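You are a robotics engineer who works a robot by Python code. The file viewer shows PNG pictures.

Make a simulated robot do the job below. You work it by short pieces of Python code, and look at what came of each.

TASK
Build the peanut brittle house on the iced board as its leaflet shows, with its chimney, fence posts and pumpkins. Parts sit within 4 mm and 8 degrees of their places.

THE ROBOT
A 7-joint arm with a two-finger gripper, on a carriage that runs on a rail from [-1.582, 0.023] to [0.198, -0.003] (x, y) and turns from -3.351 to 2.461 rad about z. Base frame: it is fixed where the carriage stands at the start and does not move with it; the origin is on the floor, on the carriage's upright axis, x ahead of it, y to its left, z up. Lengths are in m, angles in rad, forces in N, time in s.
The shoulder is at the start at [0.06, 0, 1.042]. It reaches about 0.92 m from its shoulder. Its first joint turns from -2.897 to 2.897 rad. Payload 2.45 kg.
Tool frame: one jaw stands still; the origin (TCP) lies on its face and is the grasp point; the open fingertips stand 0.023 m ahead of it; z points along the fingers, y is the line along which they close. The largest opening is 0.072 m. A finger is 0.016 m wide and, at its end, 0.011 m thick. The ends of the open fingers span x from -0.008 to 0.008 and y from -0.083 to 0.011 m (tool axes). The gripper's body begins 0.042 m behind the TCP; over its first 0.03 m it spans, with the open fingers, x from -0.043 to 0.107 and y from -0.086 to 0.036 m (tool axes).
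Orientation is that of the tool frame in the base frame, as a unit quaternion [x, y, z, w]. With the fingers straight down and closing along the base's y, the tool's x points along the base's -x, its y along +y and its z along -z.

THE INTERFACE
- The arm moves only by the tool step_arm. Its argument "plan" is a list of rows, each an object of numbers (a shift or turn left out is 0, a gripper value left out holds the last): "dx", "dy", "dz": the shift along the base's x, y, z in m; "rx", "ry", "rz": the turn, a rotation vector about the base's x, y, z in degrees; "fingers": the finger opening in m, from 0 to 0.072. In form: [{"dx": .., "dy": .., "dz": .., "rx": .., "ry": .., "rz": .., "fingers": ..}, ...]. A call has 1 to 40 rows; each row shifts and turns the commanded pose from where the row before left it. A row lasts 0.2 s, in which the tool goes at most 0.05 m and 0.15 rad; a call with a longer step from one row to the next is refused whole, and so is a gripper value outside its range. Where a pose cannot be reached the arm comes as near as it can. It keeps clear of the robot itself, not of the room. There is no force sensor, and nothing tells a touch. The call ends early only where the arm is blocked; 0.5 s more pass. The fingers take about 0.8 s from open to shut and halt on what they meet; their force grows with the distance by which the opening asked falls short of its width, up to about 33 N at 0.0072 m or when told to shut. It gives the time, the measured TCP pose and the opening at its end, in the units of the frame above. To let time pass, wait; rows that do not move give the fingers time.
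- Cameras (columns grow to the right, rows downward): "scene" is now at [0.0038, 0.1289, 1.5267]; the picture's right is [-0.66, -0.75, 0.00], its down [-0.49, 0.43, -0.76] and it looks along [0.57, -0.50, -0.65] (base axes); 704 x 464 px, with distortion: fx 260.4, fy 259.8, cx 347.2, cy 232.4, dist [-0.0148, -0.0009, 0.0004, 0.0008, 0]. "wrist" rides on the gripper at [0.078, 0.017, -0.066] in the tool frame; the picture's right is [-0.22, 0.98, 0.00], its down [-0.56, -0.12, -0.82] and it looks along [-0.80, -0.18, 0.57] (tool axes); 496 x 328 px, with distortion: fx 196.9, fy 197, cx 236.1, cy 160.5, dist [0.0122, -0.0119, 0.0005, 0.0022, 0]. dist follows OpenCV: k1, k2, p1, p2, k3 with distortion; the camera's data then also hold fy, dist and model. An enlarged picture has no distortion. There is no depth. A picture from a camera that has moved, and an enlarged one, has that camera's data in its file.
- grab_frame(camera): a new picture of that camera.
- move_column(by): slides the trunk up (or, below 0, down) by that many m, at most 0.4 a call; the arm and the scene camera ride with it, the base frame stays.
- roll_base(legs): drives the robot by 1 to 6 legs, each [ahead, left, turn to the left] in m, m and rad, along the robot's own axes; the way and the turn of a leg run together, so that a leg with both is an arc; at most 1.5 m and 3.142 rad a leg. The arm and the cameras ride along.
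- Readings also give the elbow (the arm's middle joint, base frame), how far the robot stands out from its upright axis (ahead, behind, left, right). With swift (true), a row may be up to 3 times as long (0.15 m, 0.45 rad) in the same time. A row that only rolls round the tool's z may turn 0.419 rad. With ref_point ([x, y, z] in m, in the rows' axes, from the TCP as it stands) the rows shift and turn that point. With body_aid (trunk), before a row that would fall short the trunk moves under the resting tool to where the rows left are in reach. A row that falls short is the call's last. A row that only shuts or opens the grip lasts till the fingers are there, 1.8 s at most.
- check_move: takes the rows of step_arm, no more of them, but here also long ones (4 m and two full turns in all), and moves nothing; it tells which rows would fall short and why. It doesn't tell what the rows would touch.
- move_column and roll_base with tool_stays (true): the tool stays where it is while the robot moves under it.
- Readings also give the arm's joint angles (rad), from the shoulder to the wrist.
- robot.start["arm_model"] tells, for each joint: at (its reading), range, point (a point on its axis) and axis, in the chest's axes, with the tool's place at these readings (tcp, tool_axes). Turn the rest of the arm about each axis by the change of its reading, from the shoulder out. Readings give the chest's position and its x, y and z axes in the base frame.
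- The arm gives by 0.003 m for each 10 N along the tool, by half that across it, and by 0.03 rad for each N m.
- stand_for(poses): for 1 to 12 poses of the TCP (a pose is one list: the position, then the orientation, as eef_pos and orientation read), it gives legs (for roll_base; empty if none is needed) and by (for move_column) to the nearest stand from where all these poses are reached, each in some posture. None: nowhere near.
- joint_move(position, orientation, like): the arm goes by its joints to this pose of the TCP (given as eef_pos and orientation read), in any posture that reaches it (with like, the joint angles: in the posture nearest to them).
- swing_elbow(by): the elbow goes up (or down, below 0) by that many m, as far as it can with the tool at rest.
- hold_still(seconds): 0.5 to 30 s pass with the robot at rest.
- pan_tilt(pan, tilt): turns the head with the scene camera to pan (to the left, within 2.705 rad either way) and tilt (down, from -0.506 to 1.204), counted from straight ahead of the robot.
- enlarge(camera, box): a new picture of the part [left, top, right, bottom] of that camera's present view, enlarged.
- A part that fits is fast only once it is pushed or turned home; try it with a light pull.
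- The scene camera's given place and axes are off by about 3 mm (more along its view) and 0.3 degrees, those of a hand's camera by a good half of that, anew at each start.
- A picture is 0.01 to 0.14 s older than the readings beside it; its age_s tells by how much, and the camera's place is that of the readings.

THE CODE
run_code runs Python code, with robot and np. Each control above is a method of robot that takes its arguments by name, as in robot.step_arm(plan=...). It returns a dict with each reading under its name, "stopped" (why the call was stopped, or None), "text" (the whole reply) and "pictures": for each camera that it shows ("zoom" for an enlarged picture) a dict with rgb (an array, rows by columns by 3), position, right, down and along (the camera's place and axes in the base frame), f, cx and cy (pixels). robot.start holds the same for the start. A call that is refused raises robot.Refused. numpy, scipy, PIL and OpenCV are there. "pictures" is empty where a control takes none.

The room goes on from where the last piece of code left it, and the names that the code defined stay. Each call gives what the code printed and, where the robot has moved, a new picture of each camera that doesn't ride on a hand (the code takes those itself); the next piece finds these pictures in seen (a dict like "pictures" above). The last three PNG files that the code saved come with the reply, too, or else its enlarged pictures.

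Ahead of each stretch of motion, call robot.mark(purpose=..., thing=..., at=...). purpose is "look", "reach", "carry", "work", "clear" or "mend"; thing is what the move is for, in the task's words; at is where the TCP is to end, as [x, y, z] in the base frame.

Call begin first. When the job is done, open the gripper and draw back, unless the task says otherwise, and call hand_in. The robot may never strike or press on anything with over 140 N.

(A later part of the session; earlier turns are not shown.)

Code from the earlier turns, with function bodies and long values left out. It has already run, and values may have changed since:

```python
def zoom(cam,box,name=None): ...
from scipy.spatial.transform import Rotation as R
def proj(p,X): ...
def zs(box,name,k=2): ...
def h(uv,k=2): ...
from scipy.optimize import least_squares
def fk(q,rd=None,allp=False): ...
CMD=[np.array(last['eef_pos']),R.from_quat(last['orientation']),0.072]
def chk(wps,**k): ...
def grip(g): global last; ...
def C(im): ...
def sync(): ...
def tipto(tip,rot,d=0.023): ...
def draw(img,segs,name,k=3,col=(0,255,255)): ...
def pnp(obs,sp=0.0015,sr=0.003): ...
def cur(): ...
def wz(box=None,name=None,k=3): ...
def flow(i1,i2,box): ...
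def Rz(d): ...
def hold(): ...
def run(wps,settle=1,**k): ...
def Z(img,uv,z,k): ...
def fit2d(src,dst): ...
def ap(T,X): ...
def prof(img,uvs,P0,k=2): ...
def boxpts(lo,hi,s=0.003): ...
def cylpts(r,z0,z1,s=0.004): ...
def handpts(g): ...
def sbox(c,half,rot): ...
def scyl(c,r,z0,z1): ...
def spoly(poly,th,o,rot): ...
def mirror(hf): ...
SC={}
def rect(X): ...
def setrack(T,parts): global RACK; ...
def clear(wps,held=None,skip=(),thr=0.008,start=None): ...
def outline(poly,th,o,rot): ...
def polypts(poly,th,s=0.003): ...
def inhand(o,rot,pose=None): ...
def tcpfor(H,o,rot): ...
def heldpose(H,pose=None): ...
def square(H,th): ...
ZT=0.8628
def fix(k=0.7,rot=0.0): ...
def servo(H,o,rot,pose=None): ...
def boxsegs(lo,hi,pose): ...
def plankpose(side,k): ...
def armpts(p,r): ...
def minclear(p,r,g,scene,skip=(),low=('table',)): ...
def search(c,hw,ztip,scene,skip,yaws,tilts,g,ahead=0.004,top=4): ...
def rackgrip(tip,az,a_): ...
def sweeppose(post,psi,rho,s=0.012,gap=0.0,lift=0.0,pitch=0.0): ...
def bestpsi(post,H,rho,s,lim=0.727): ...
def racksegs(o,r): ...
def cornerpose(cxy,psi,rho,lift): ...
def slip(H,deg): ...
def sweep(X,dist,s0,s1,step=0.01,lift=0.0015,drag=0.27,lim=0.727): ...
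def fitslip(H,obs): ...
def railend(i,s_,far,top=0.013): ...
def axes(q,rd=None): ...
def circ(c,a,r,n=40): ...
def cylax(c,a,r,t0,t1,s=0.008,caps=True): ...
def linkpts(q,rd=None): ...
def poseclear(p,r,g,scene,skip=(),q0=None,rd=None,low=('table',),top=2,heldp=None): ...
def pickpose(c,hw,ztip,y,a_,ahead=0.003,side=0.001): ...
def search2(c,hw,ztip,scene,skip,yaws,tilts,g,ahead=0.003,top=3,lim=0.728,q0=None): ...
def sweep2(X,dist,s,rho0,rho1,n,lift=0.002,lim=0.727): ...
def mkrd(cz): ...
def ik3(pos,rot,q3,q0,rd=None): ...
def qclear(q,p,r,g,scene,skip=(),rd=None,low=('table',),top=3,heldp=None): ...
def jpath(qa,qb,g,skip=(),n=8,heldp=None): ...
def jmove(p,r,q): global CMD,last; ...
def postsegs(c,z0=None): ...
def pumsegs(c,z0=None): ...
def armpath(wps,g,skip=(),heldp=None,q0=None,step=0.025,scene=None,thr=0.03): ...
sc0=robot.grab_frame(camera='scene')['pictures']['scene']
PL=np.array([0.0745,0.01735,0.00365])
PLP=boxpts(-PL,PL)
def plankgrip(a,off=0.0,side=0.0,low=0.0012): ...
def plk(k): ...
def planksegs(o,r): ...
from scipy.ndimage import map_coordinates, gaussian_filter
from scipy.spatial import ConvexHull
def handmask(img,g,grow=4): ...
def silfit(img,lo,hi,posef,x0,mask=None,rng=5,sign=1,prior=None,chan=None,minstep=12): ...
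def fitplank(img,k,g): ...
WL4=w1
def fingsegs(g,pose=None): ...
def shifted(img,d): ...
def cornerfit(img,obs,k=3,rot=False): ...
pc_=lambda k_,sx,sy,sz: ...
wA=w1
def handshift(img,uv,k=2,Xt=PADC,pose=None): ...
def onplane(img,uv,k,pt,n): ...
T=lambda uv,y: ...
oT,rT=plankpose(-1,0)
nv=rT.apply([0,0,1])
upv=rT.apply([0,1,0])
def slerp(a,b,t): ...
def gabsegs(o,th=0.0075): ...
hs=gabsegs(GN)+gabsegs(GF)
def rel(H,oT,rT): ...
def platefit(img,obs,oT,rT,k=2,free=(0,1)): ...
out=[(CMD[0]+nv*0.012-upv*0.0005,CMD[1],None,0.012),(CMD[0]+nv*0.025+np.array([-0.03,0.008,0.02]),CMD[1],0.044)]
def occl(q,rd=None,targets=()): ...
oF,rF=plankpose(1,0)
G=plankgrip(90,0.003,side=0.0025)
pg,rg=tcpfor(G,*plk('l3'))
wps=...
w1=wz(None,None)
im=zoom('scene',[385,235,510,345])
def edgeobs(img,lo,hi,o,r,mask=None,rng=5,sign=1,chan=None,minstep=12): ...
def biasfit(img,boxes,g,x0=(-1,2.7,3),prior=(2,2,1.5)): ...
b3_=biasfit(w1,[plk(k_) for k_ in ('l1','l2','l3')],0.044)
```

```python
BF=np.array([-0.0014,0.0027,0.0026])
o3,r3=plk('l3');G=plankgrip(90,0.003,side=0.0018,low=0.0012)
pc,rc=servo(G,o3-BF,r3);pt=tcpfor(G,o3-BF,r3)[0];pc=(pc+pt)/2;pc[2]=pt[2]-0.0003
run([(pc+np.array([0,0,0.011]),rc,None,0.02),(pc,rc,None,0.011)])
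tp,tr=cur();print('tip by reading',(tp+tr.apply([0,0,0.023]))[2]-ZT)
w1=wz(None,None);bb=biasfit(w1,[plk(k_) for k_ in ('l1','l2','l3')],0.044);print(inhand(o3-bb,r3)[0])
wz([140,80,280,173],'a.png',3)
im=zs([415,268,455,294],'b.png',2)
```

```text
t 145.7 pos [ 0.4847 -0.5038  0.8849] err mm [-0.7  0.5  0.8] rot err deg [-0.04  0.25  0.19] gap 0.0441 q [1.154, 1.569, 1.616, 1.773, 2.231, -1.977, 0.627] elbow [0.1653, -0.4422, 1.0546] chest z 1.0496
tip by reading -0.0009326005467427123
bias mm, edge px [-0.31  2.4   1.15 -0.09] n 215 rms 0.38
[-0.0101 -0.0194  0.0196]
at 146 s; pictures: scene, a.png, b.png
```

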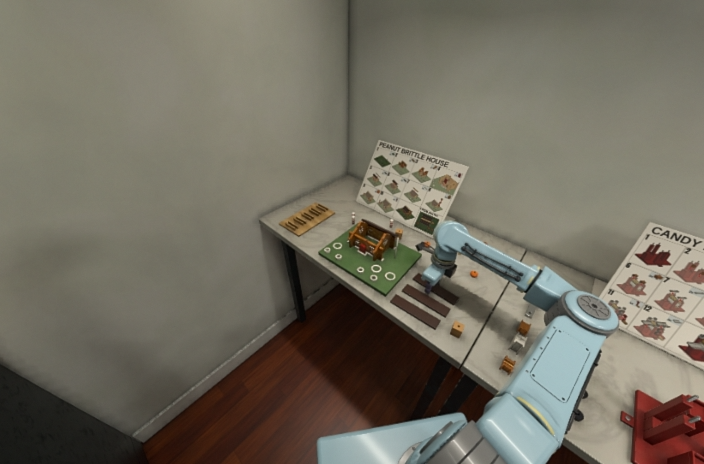

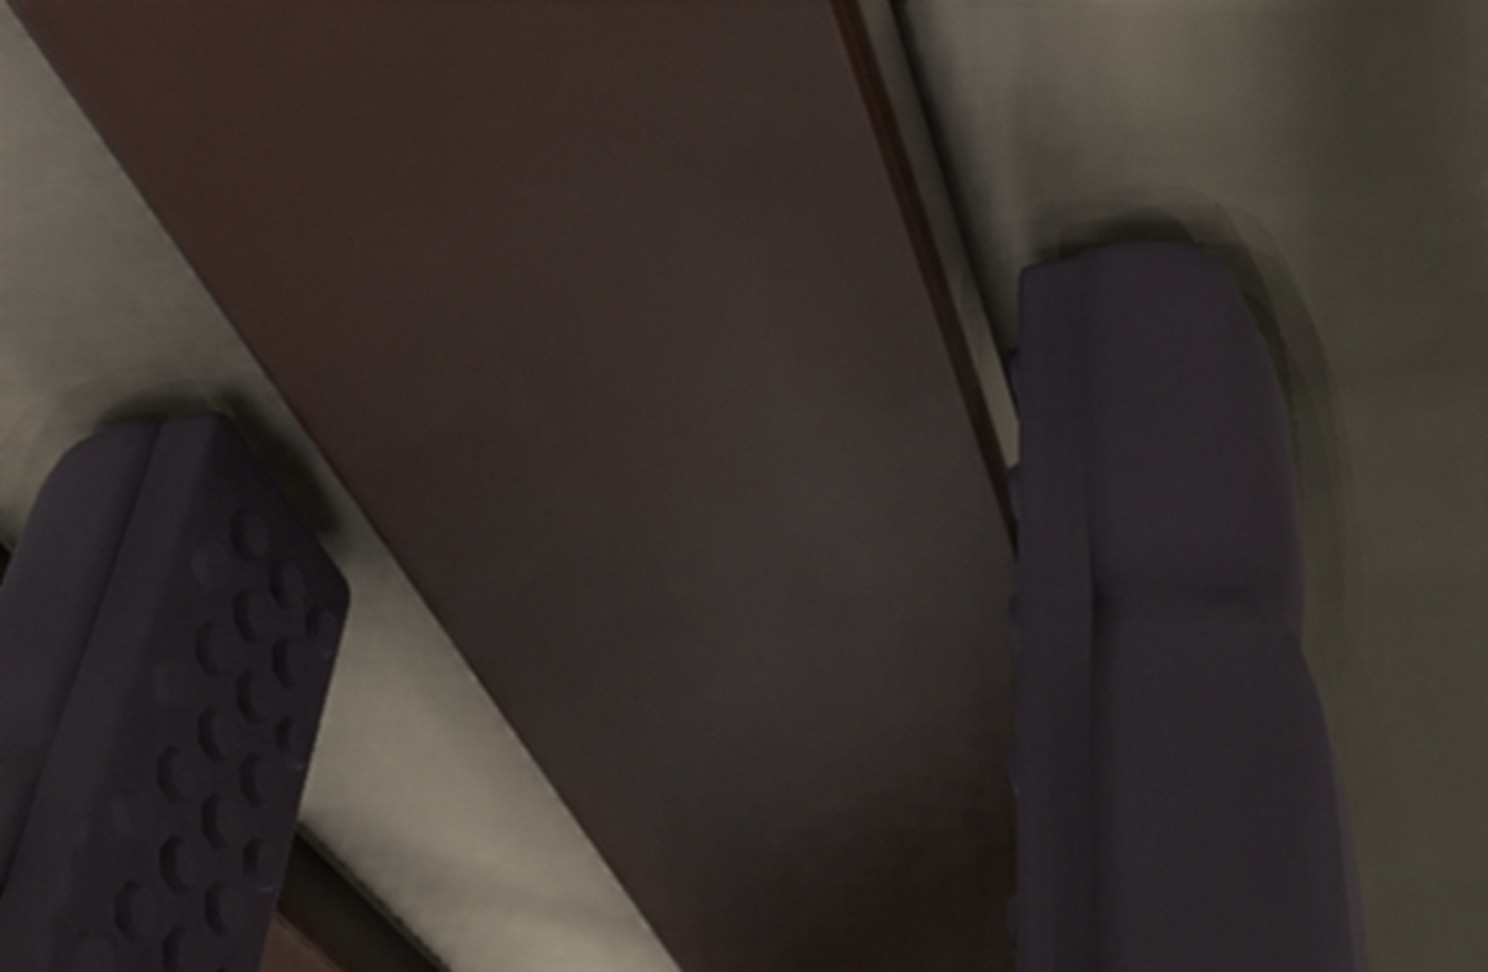

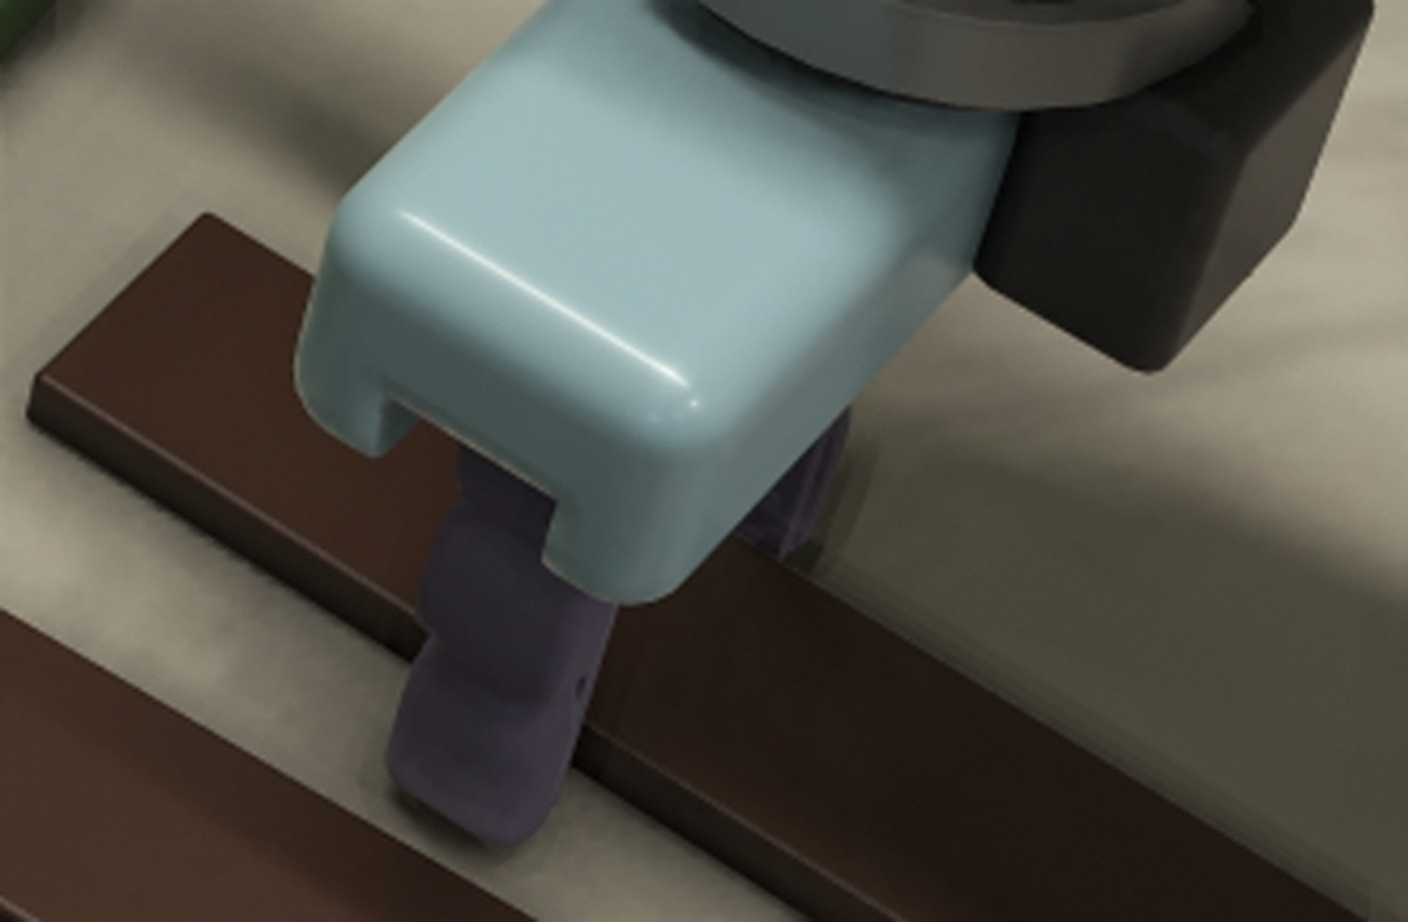

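```python
run([(CMD[0]+np.array([0,0.0004,-0.0018]),CMD[1],None,0.004)],settle=0)
grip(0.030)
tp,tr=cur();print('tip by reading',(tp+tr.apply([0,0,0.023]))[2]-ZT)
w1=wz(None,'a.png',3)
im=zs([405,262,470,305],'b.png',2)
```

```text
t 146.2 pos [ 0.4851 -0.5049  0.8825] err mm [-0.4 -1.   0.2] rot err deg [-0.04  0.21  0.15] gap 0.0441 q [1.155, 1.573, 1.613, 1.773, 2.225, -1.974, 0.625] elbow [0.1651, -0.4402, 1.0524] chest z 1.0496
gap 0.0353 err mm [-0.4 -0.9  0.2] rot err deg [-0.02  0.21  0.15] None
tip by reading -0.003317217930828842
at 147 s; pictures: scene, a.png, b.png
```

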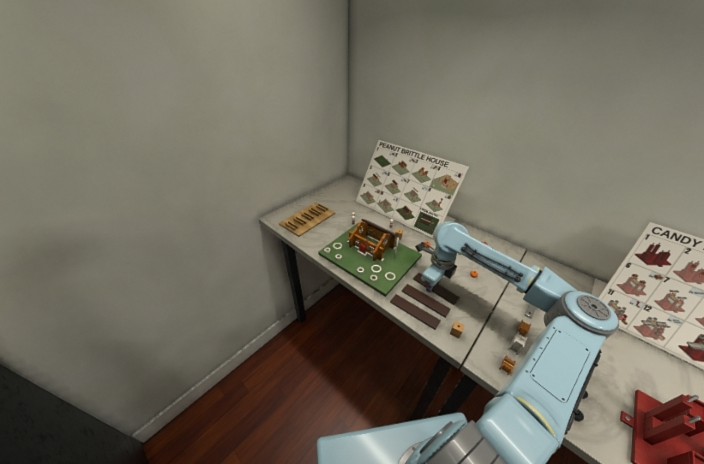

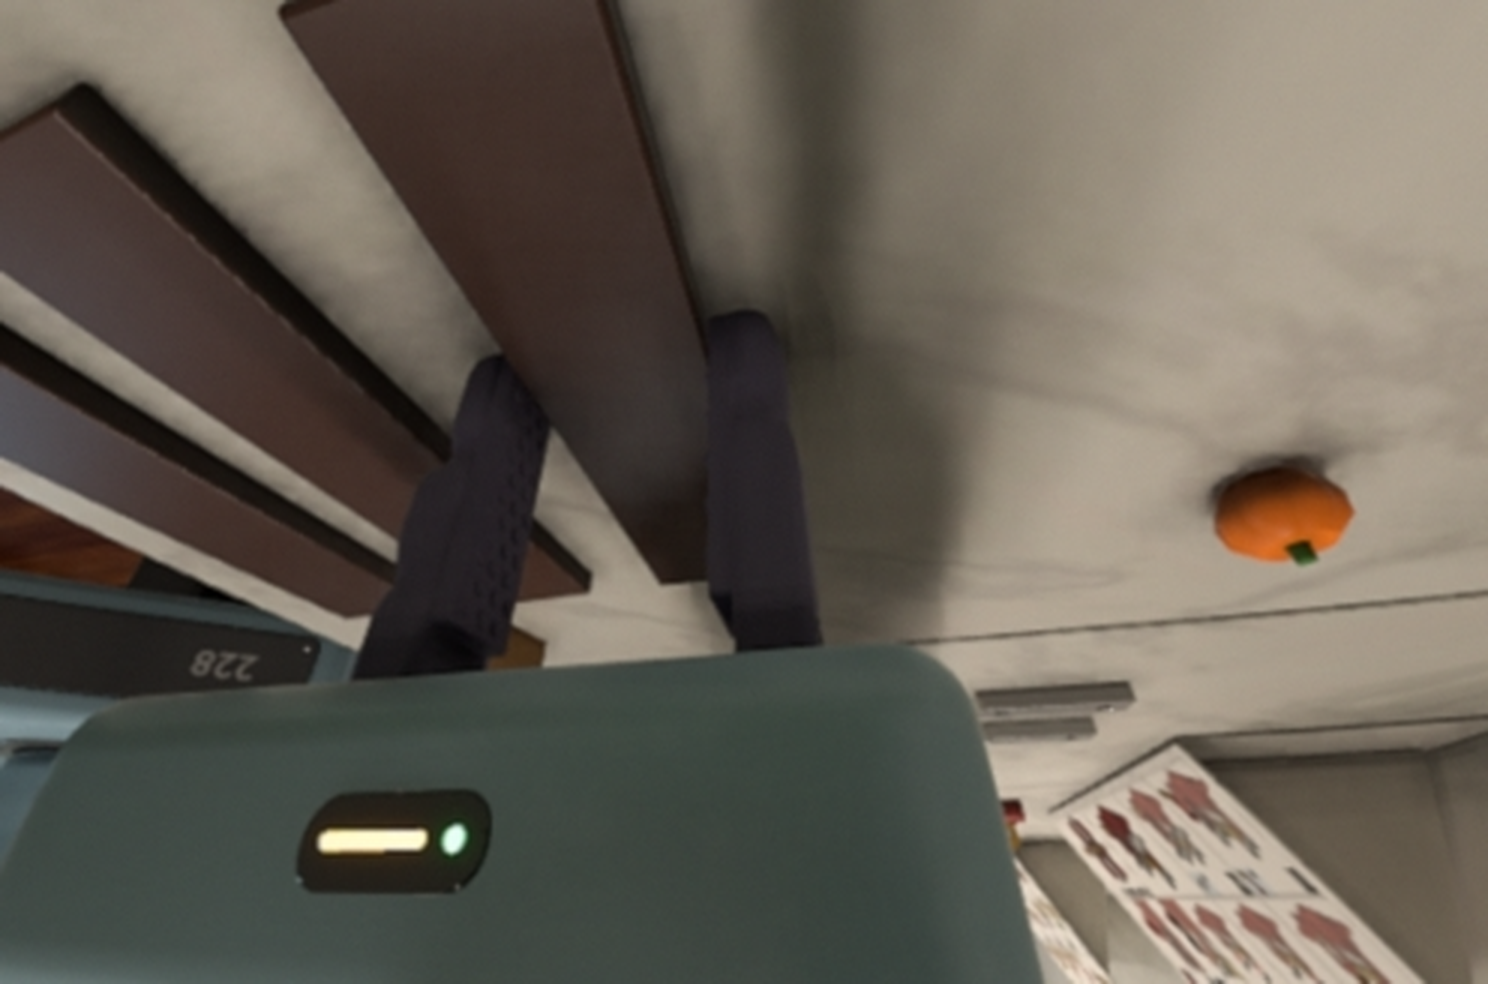

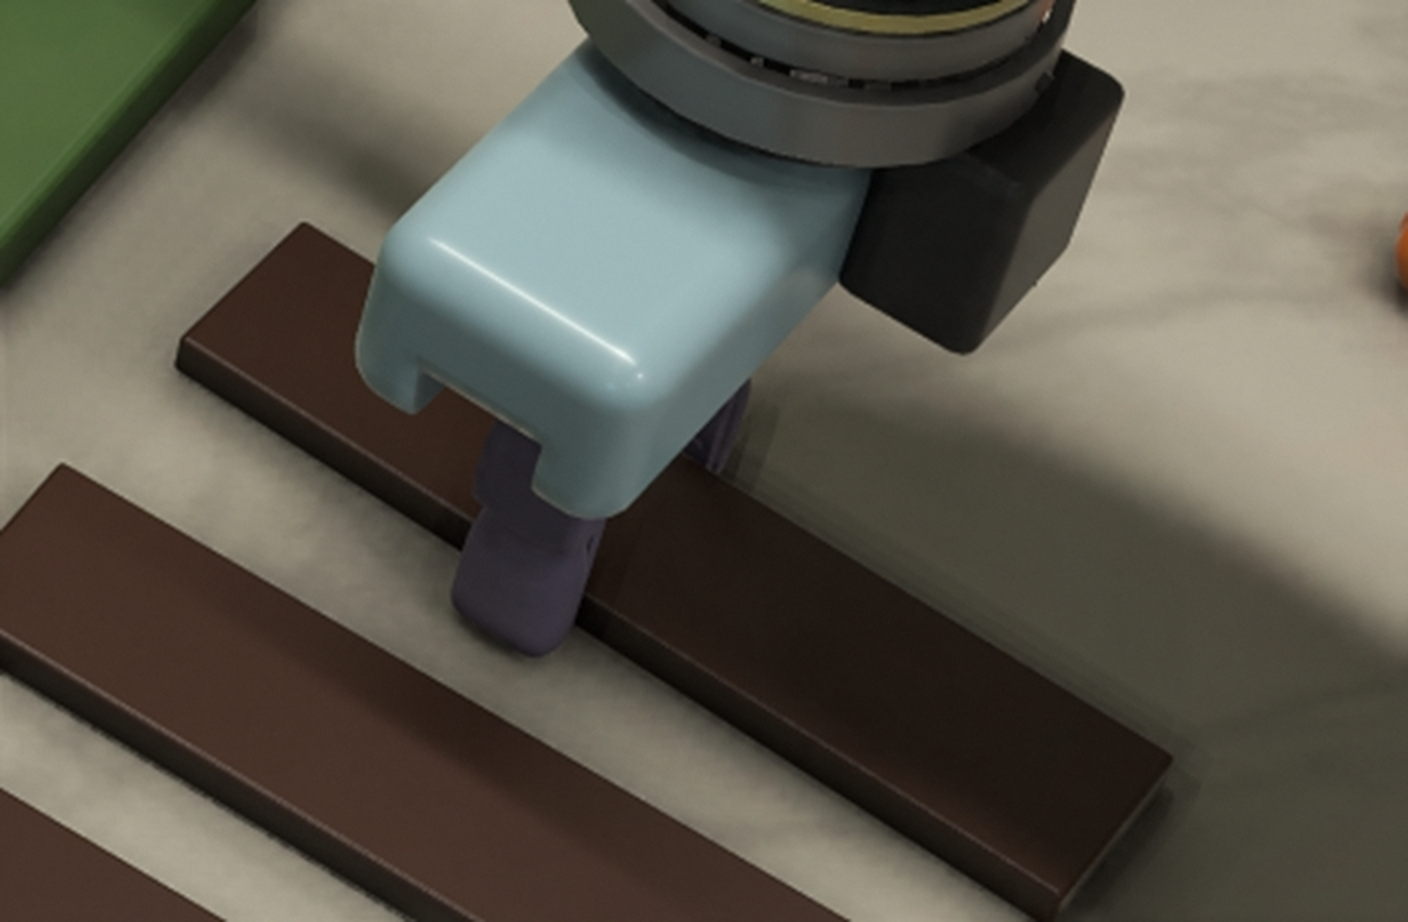

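```python
PLw=np.array([0.0745,0.01765,0.0036])
def handfit(img,H0,g,prior=(3,1,2,1)):
    o_,r_=heldpose(H0,img['tcp'])
    o2,r2=silfit(img,-PLw,PLw,lambda x:(o_+r_.apply(x[:3]*0.001),r_*Rz(x[3])),[0,0,0,0],handmask(img,g,3),prior=np.array(prior,float)*2)
    return inhand(o2,r2,img['tcp'])
Hr=square(inhand(o3,r3),0.035)[1];H0=[np.array([-0.0105,-0.0176,0.0199]),Hr]
Hf=handfit(w1,H0,0.035);print(Hf[0])
draw(w1,boxsegs(-PLw,PLw,heldpose(Hf)),'a.png',3)
hp_=handshift(im,(712,470),Xt=np.array([-0.008,0.0008,0.0160]));
print([np.round(hp_[1].inv().apply(onplane(im,uv,2,hp_[0]+hp_[1].as_matrix()[:,1]*y,hp_[1].as_matrix()[:,1])-hp_[0]),4) for uv,y in (((303,221),0.0004),((1173,760),0.0004),((181,338),-0.035),((1062,897),-0.035))])
```

```text
silfit [ 2.6  -0.69  2.11 -0.06] n 62 rms px 0.15
[-0.0079 -0.0169  0.0178]
[array([0.0654, 0.0004, 0.0156]), array([-0.0839,  0.0004,  0.0172]), array([ 0.0653, -0.035 ,  0.0153]), array([-0.084 , -0.035 ,  0.0157])]
at 147 s; pictures: a.png
```

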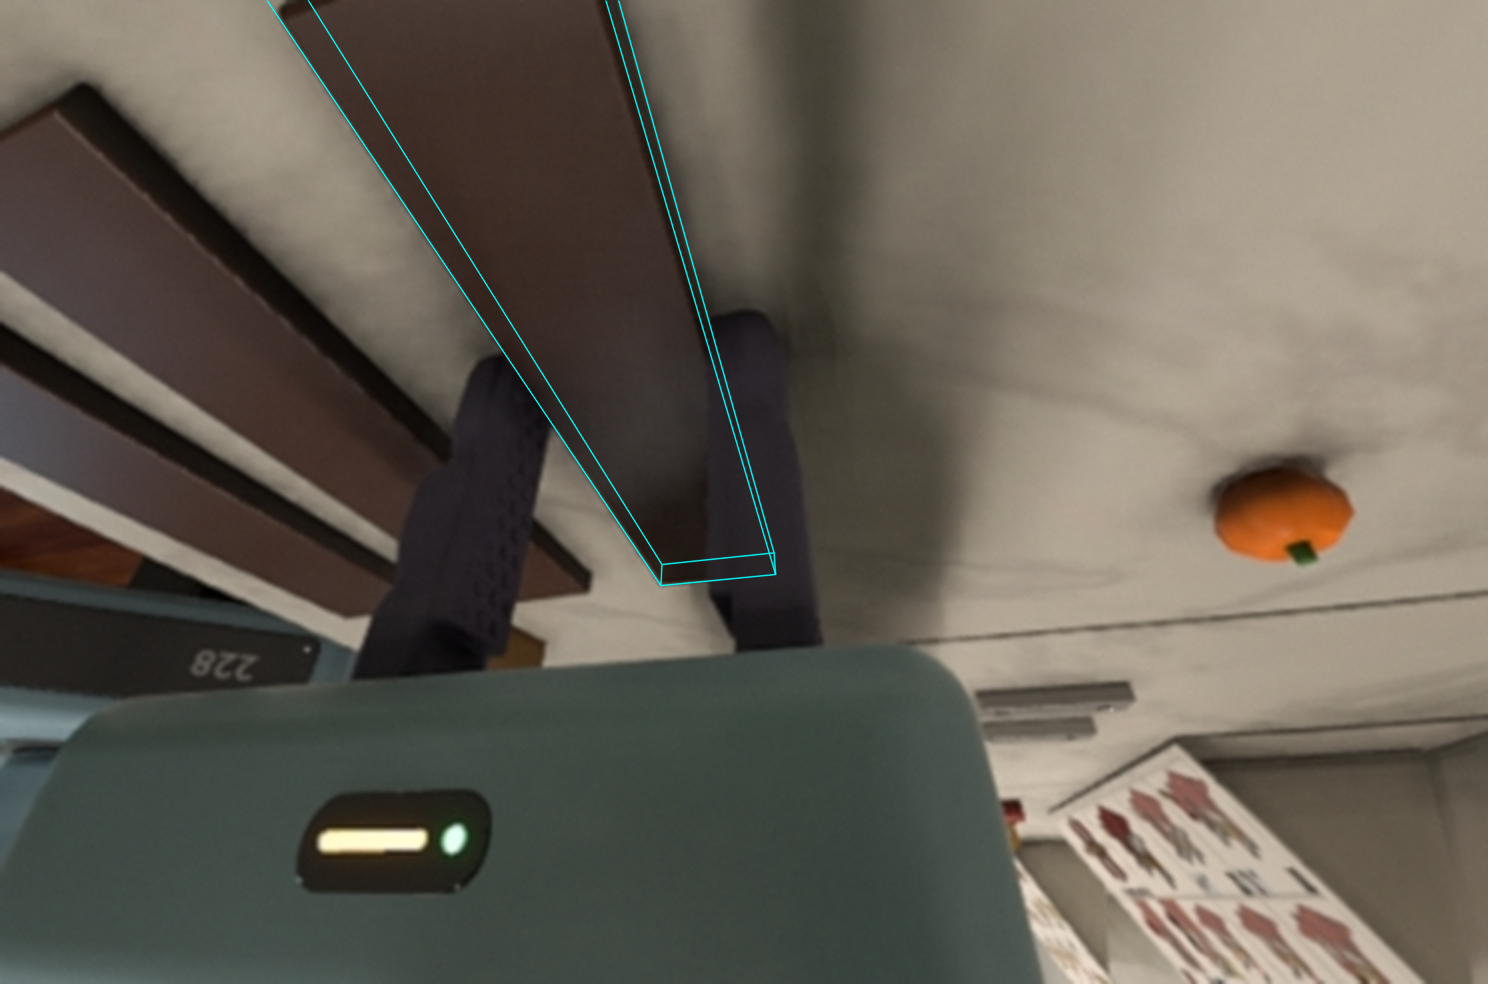

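```python
H=[np.array([-0.0095,-0.0172,0.0193]),Hr];held=(H[1].apply(PLP)+H[0],0.035);SC.pop('l3',None)
oT,rT=plankpose(1,0);nv=rT.apply([0,0,1]);upv=rT.apply([0,-1,0]);oT=oT+nv*0.0008
o0,r0=heldpose(H)
wps=[(CMD[0]+np.array([0,0.001,0.02]),CMD[1],None,0.02),tcpfor(H,o0+np.array([0.03,0.03,0.07]),slerp(r0,rT,0.25)),tcpfor(H,np.array([0.60,-0.435,0.978]),slerp(r0,rT,0.7)),tcpfor(H,oT+np.array([-0.025,0.006,0.042]),rT),tcpfor(H,oT+nv*0.016+upv*0.006,rT)+(None,0.025)]
clear(wps,held,thr=0.02);chk(wps);armpath(wps,0.035)
robot.mark(purpose='carry',thing='roof plank (front lower)',at=[float(v) for v in tcpfor(H,oT,rT)[0]])
run(wps);rel(H,oT,rT)
w1=wz(None,None);draw(w1,hs+boxsegs(-PLw,PLw,heldpose(H)),'a.png',3)
im=zoom('scene',[335,205,415,258]);draw(im,hs+boxsegs(-PLw,PLw,heldpose(H)),'b.png',2)
```

```text
clearance [(('held', 'table'), (0.0013, '1/62')), (('fix', 'table'), (0.0015, '1/62')), (('mov', 'table'), (0.0015, '1/62')), (('held', 'gn'), (0.0117, '62/62')), (('held', 'gf'), (0.0117, '62/62')), (('held', 'wf'), (0.0179, '62/62')), (('mov', 'l2'), (0.0192, '2/62'))]
13 rows; max wrist dist 0.6017 every row is in reach
arm [] end q [ 0.47  1.35  1.48  1.44  1.89 -2.04  0.91] ik err 0.0
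t 150.4 pos [ 0.7573 -0.4476  0.9798] err mm [-0.1  0.3  0.9] rot err deg [ 0.1  -0.08 -0.05] gap 0.0353 q [0.468, 1.325, 1.475, 1.433, 1.904, -2.028, 0.897] elbow [0.4339, -0.389, 1.1369] chest z 1.0429
off (len,up,normal) mm [-0.1 -6.2 16.9] deg [ 0.09 -0.04 -0.08]
at 150 s; pictures: scene, a.png, b.png
```

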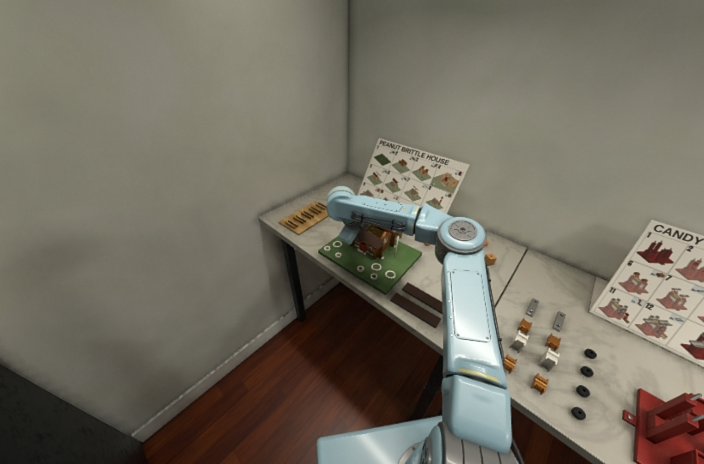

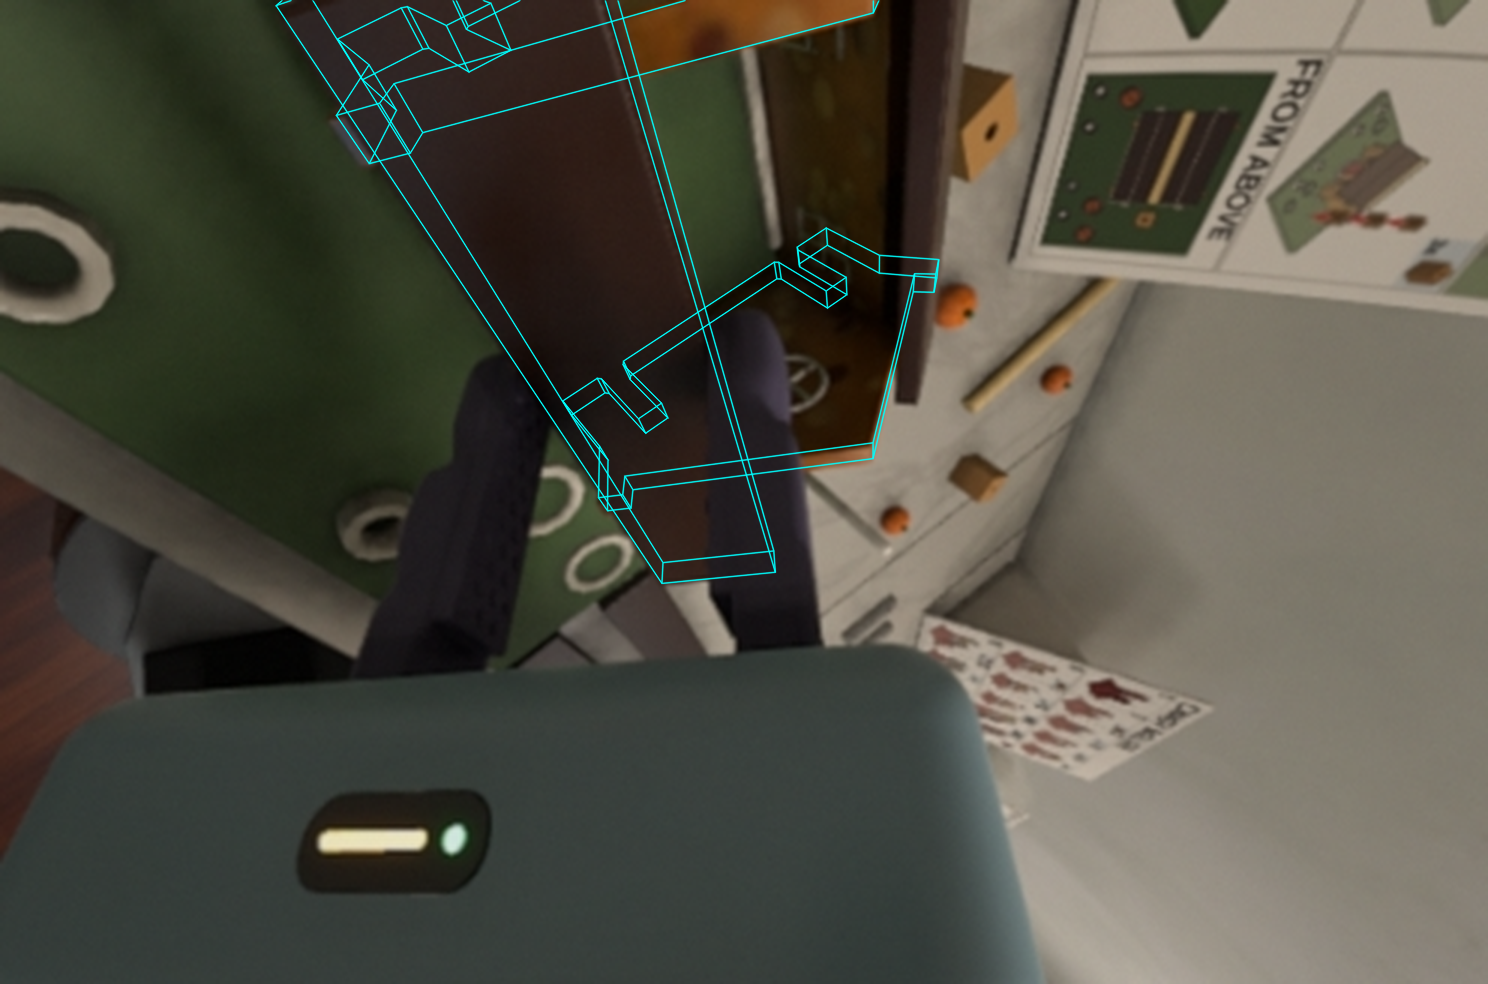

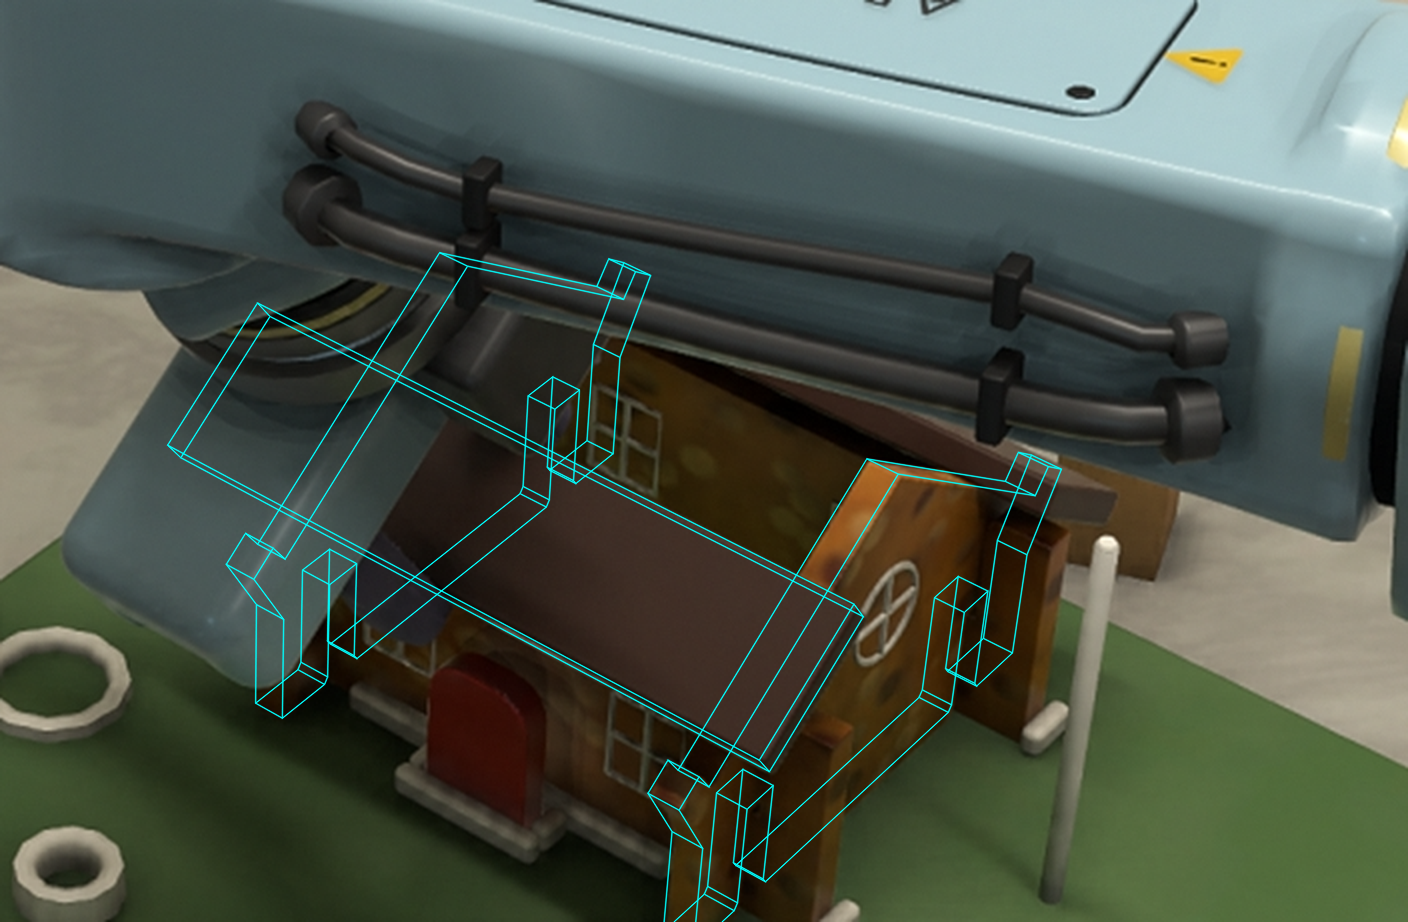

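```python
pose=cur()
wps=[servo(H,oT+upv*0.0035+nv*0.006,rT,pose)+(None,0.012),servo(H,oT+upv*0.003+nv*0.0008,rT,pose)+(None,0.006)]
run(wps);rel(H,oT,rT)
w1=wz([90,0,270,120],'c.png',3);draw(w1,hs+boxsegs(-PLw,PLw,heldpose(H)),'a.png',3)
im=zoom('scene',[360,222,410,255]);draw(im,hs+boxsegs(-PLw,PLw,heldpose(H)),'b.png',2)
```

```text
t 151.3 pos [ 0.7574 -0.4551  0.9656] err mm [-0.5 -0.6  1.8] rot err deg [ 0.21 -0.14 -0.11] gap 0.0353 q [0.473, 1.36, 1.48, 1.426, 1.866, -2.025, 0.887] elbow [0.4331, -0.3915, 1.1242] chest z 1.0432
off (len,up,normal) mm [-0.3 -4.2  1. ] deg [ 0.11 -0.02 -0.09]
at 151 s; pictures: scene, c.png, a.png, b.png
```

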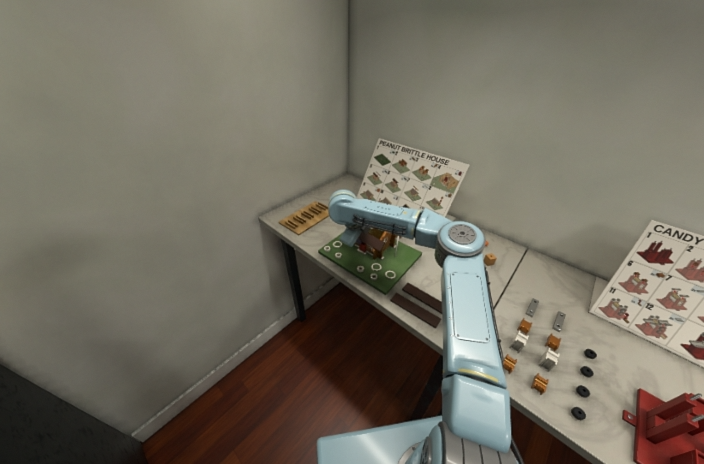

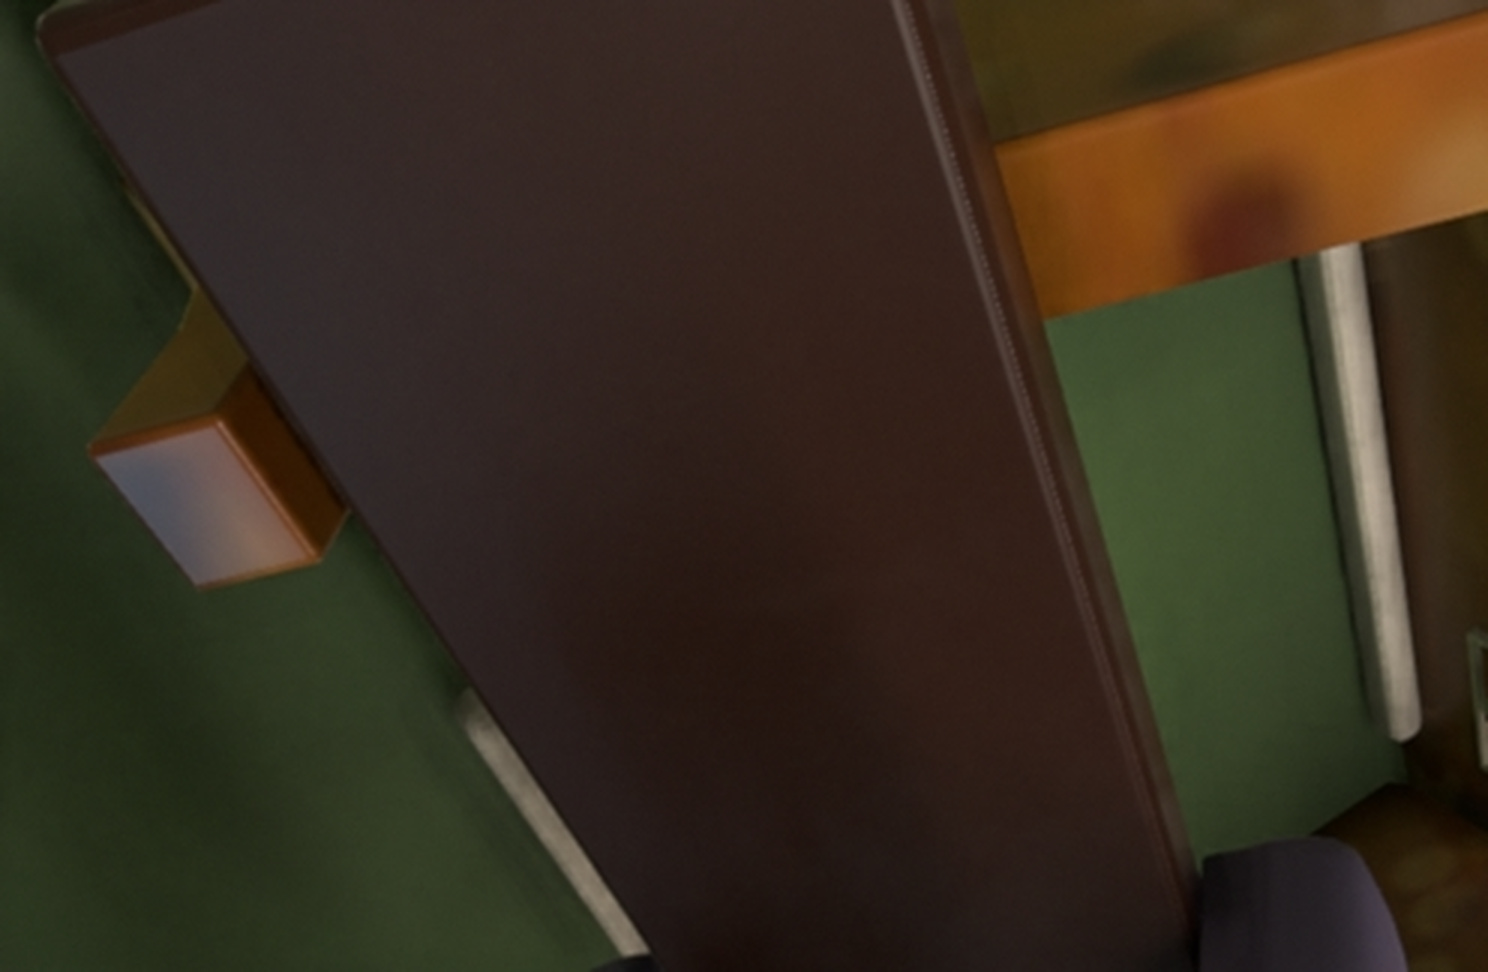

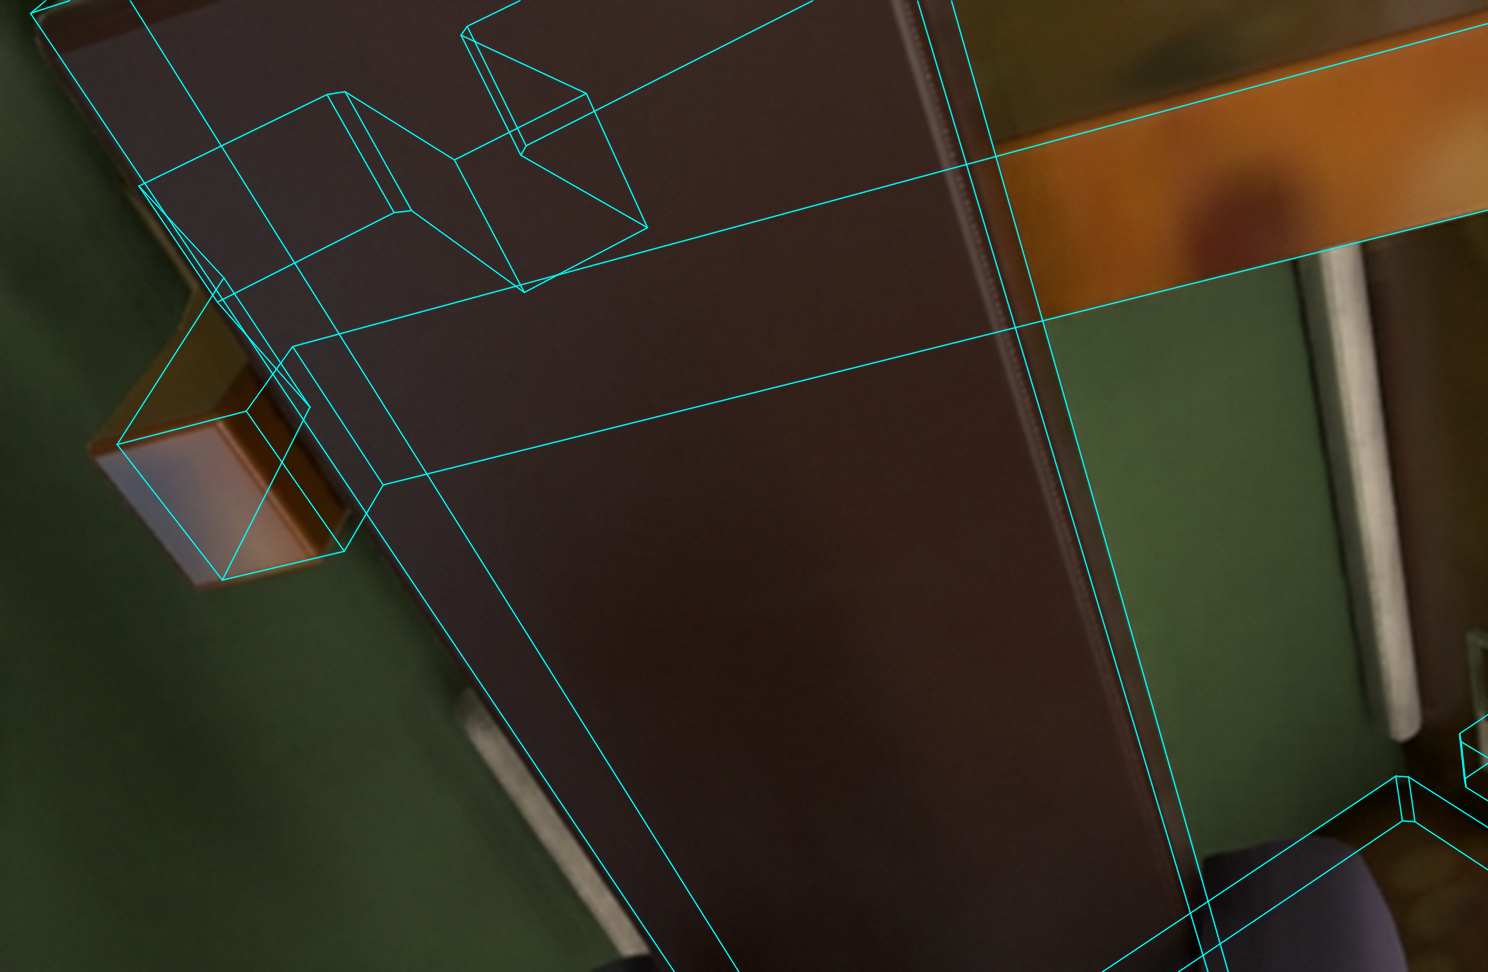

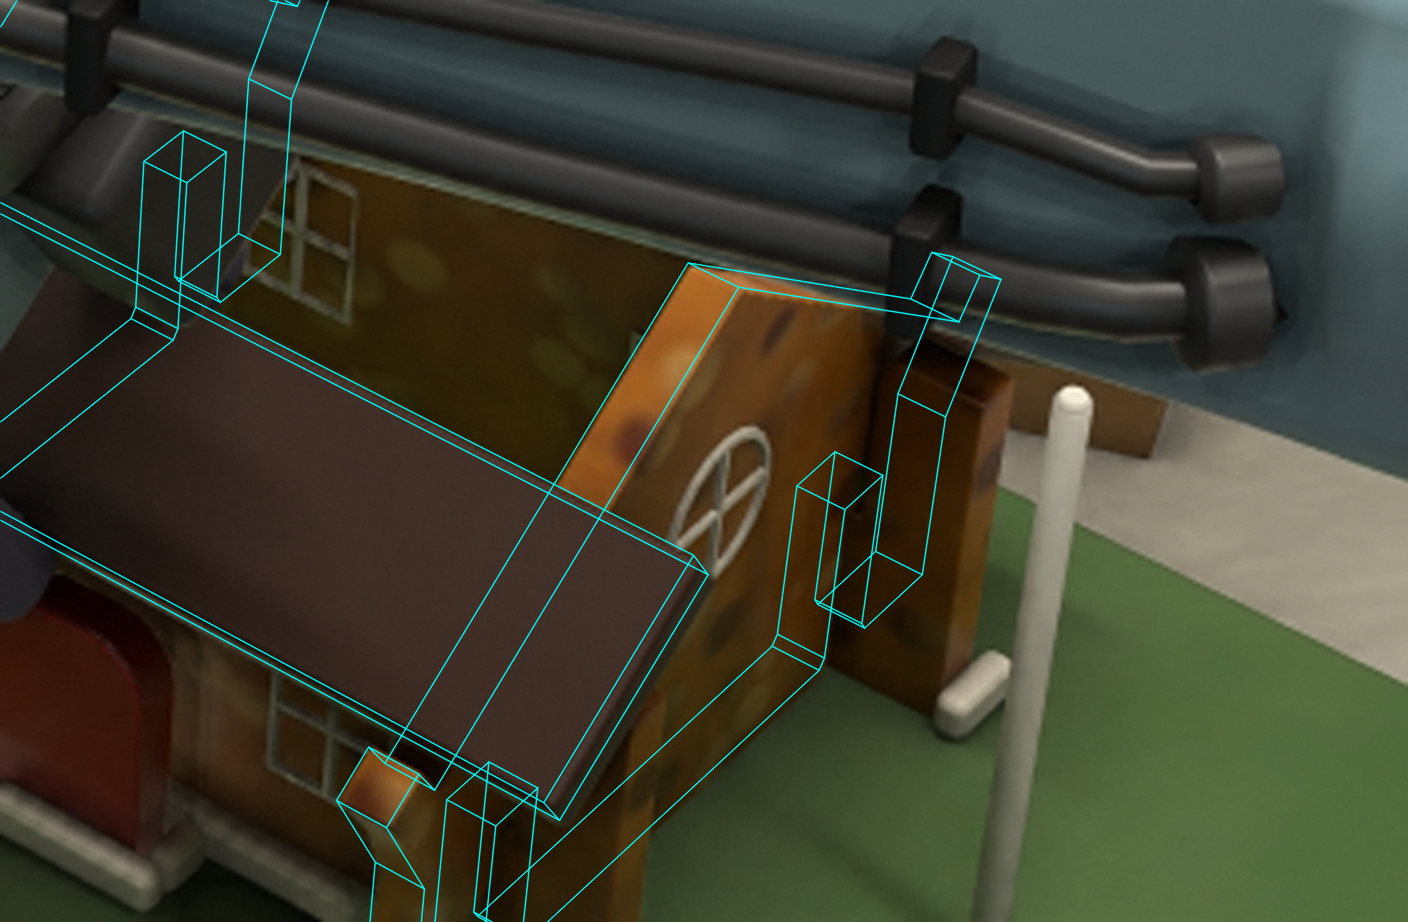

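```python
robot.mark(purpose='clear',thing='roof plank (front lower)',at=[float(v) for v in CMD[0]+nv*0.03])
grip(0.044)
w1=wz([90,0,270,120],'a.png',3)
im=zs([360,222,410,255],'c.png',2);draw(im,boxsegs(-PLw,PLw,(oT,rT)),'b.png',2)
```

```text
gap 0.0438 err mm [-0.5 -0.3  1.1] rot err deg [-0.01  0.05 -0.17] None
at 152 s; pictures: scene, a.png, c.png, b.png
```

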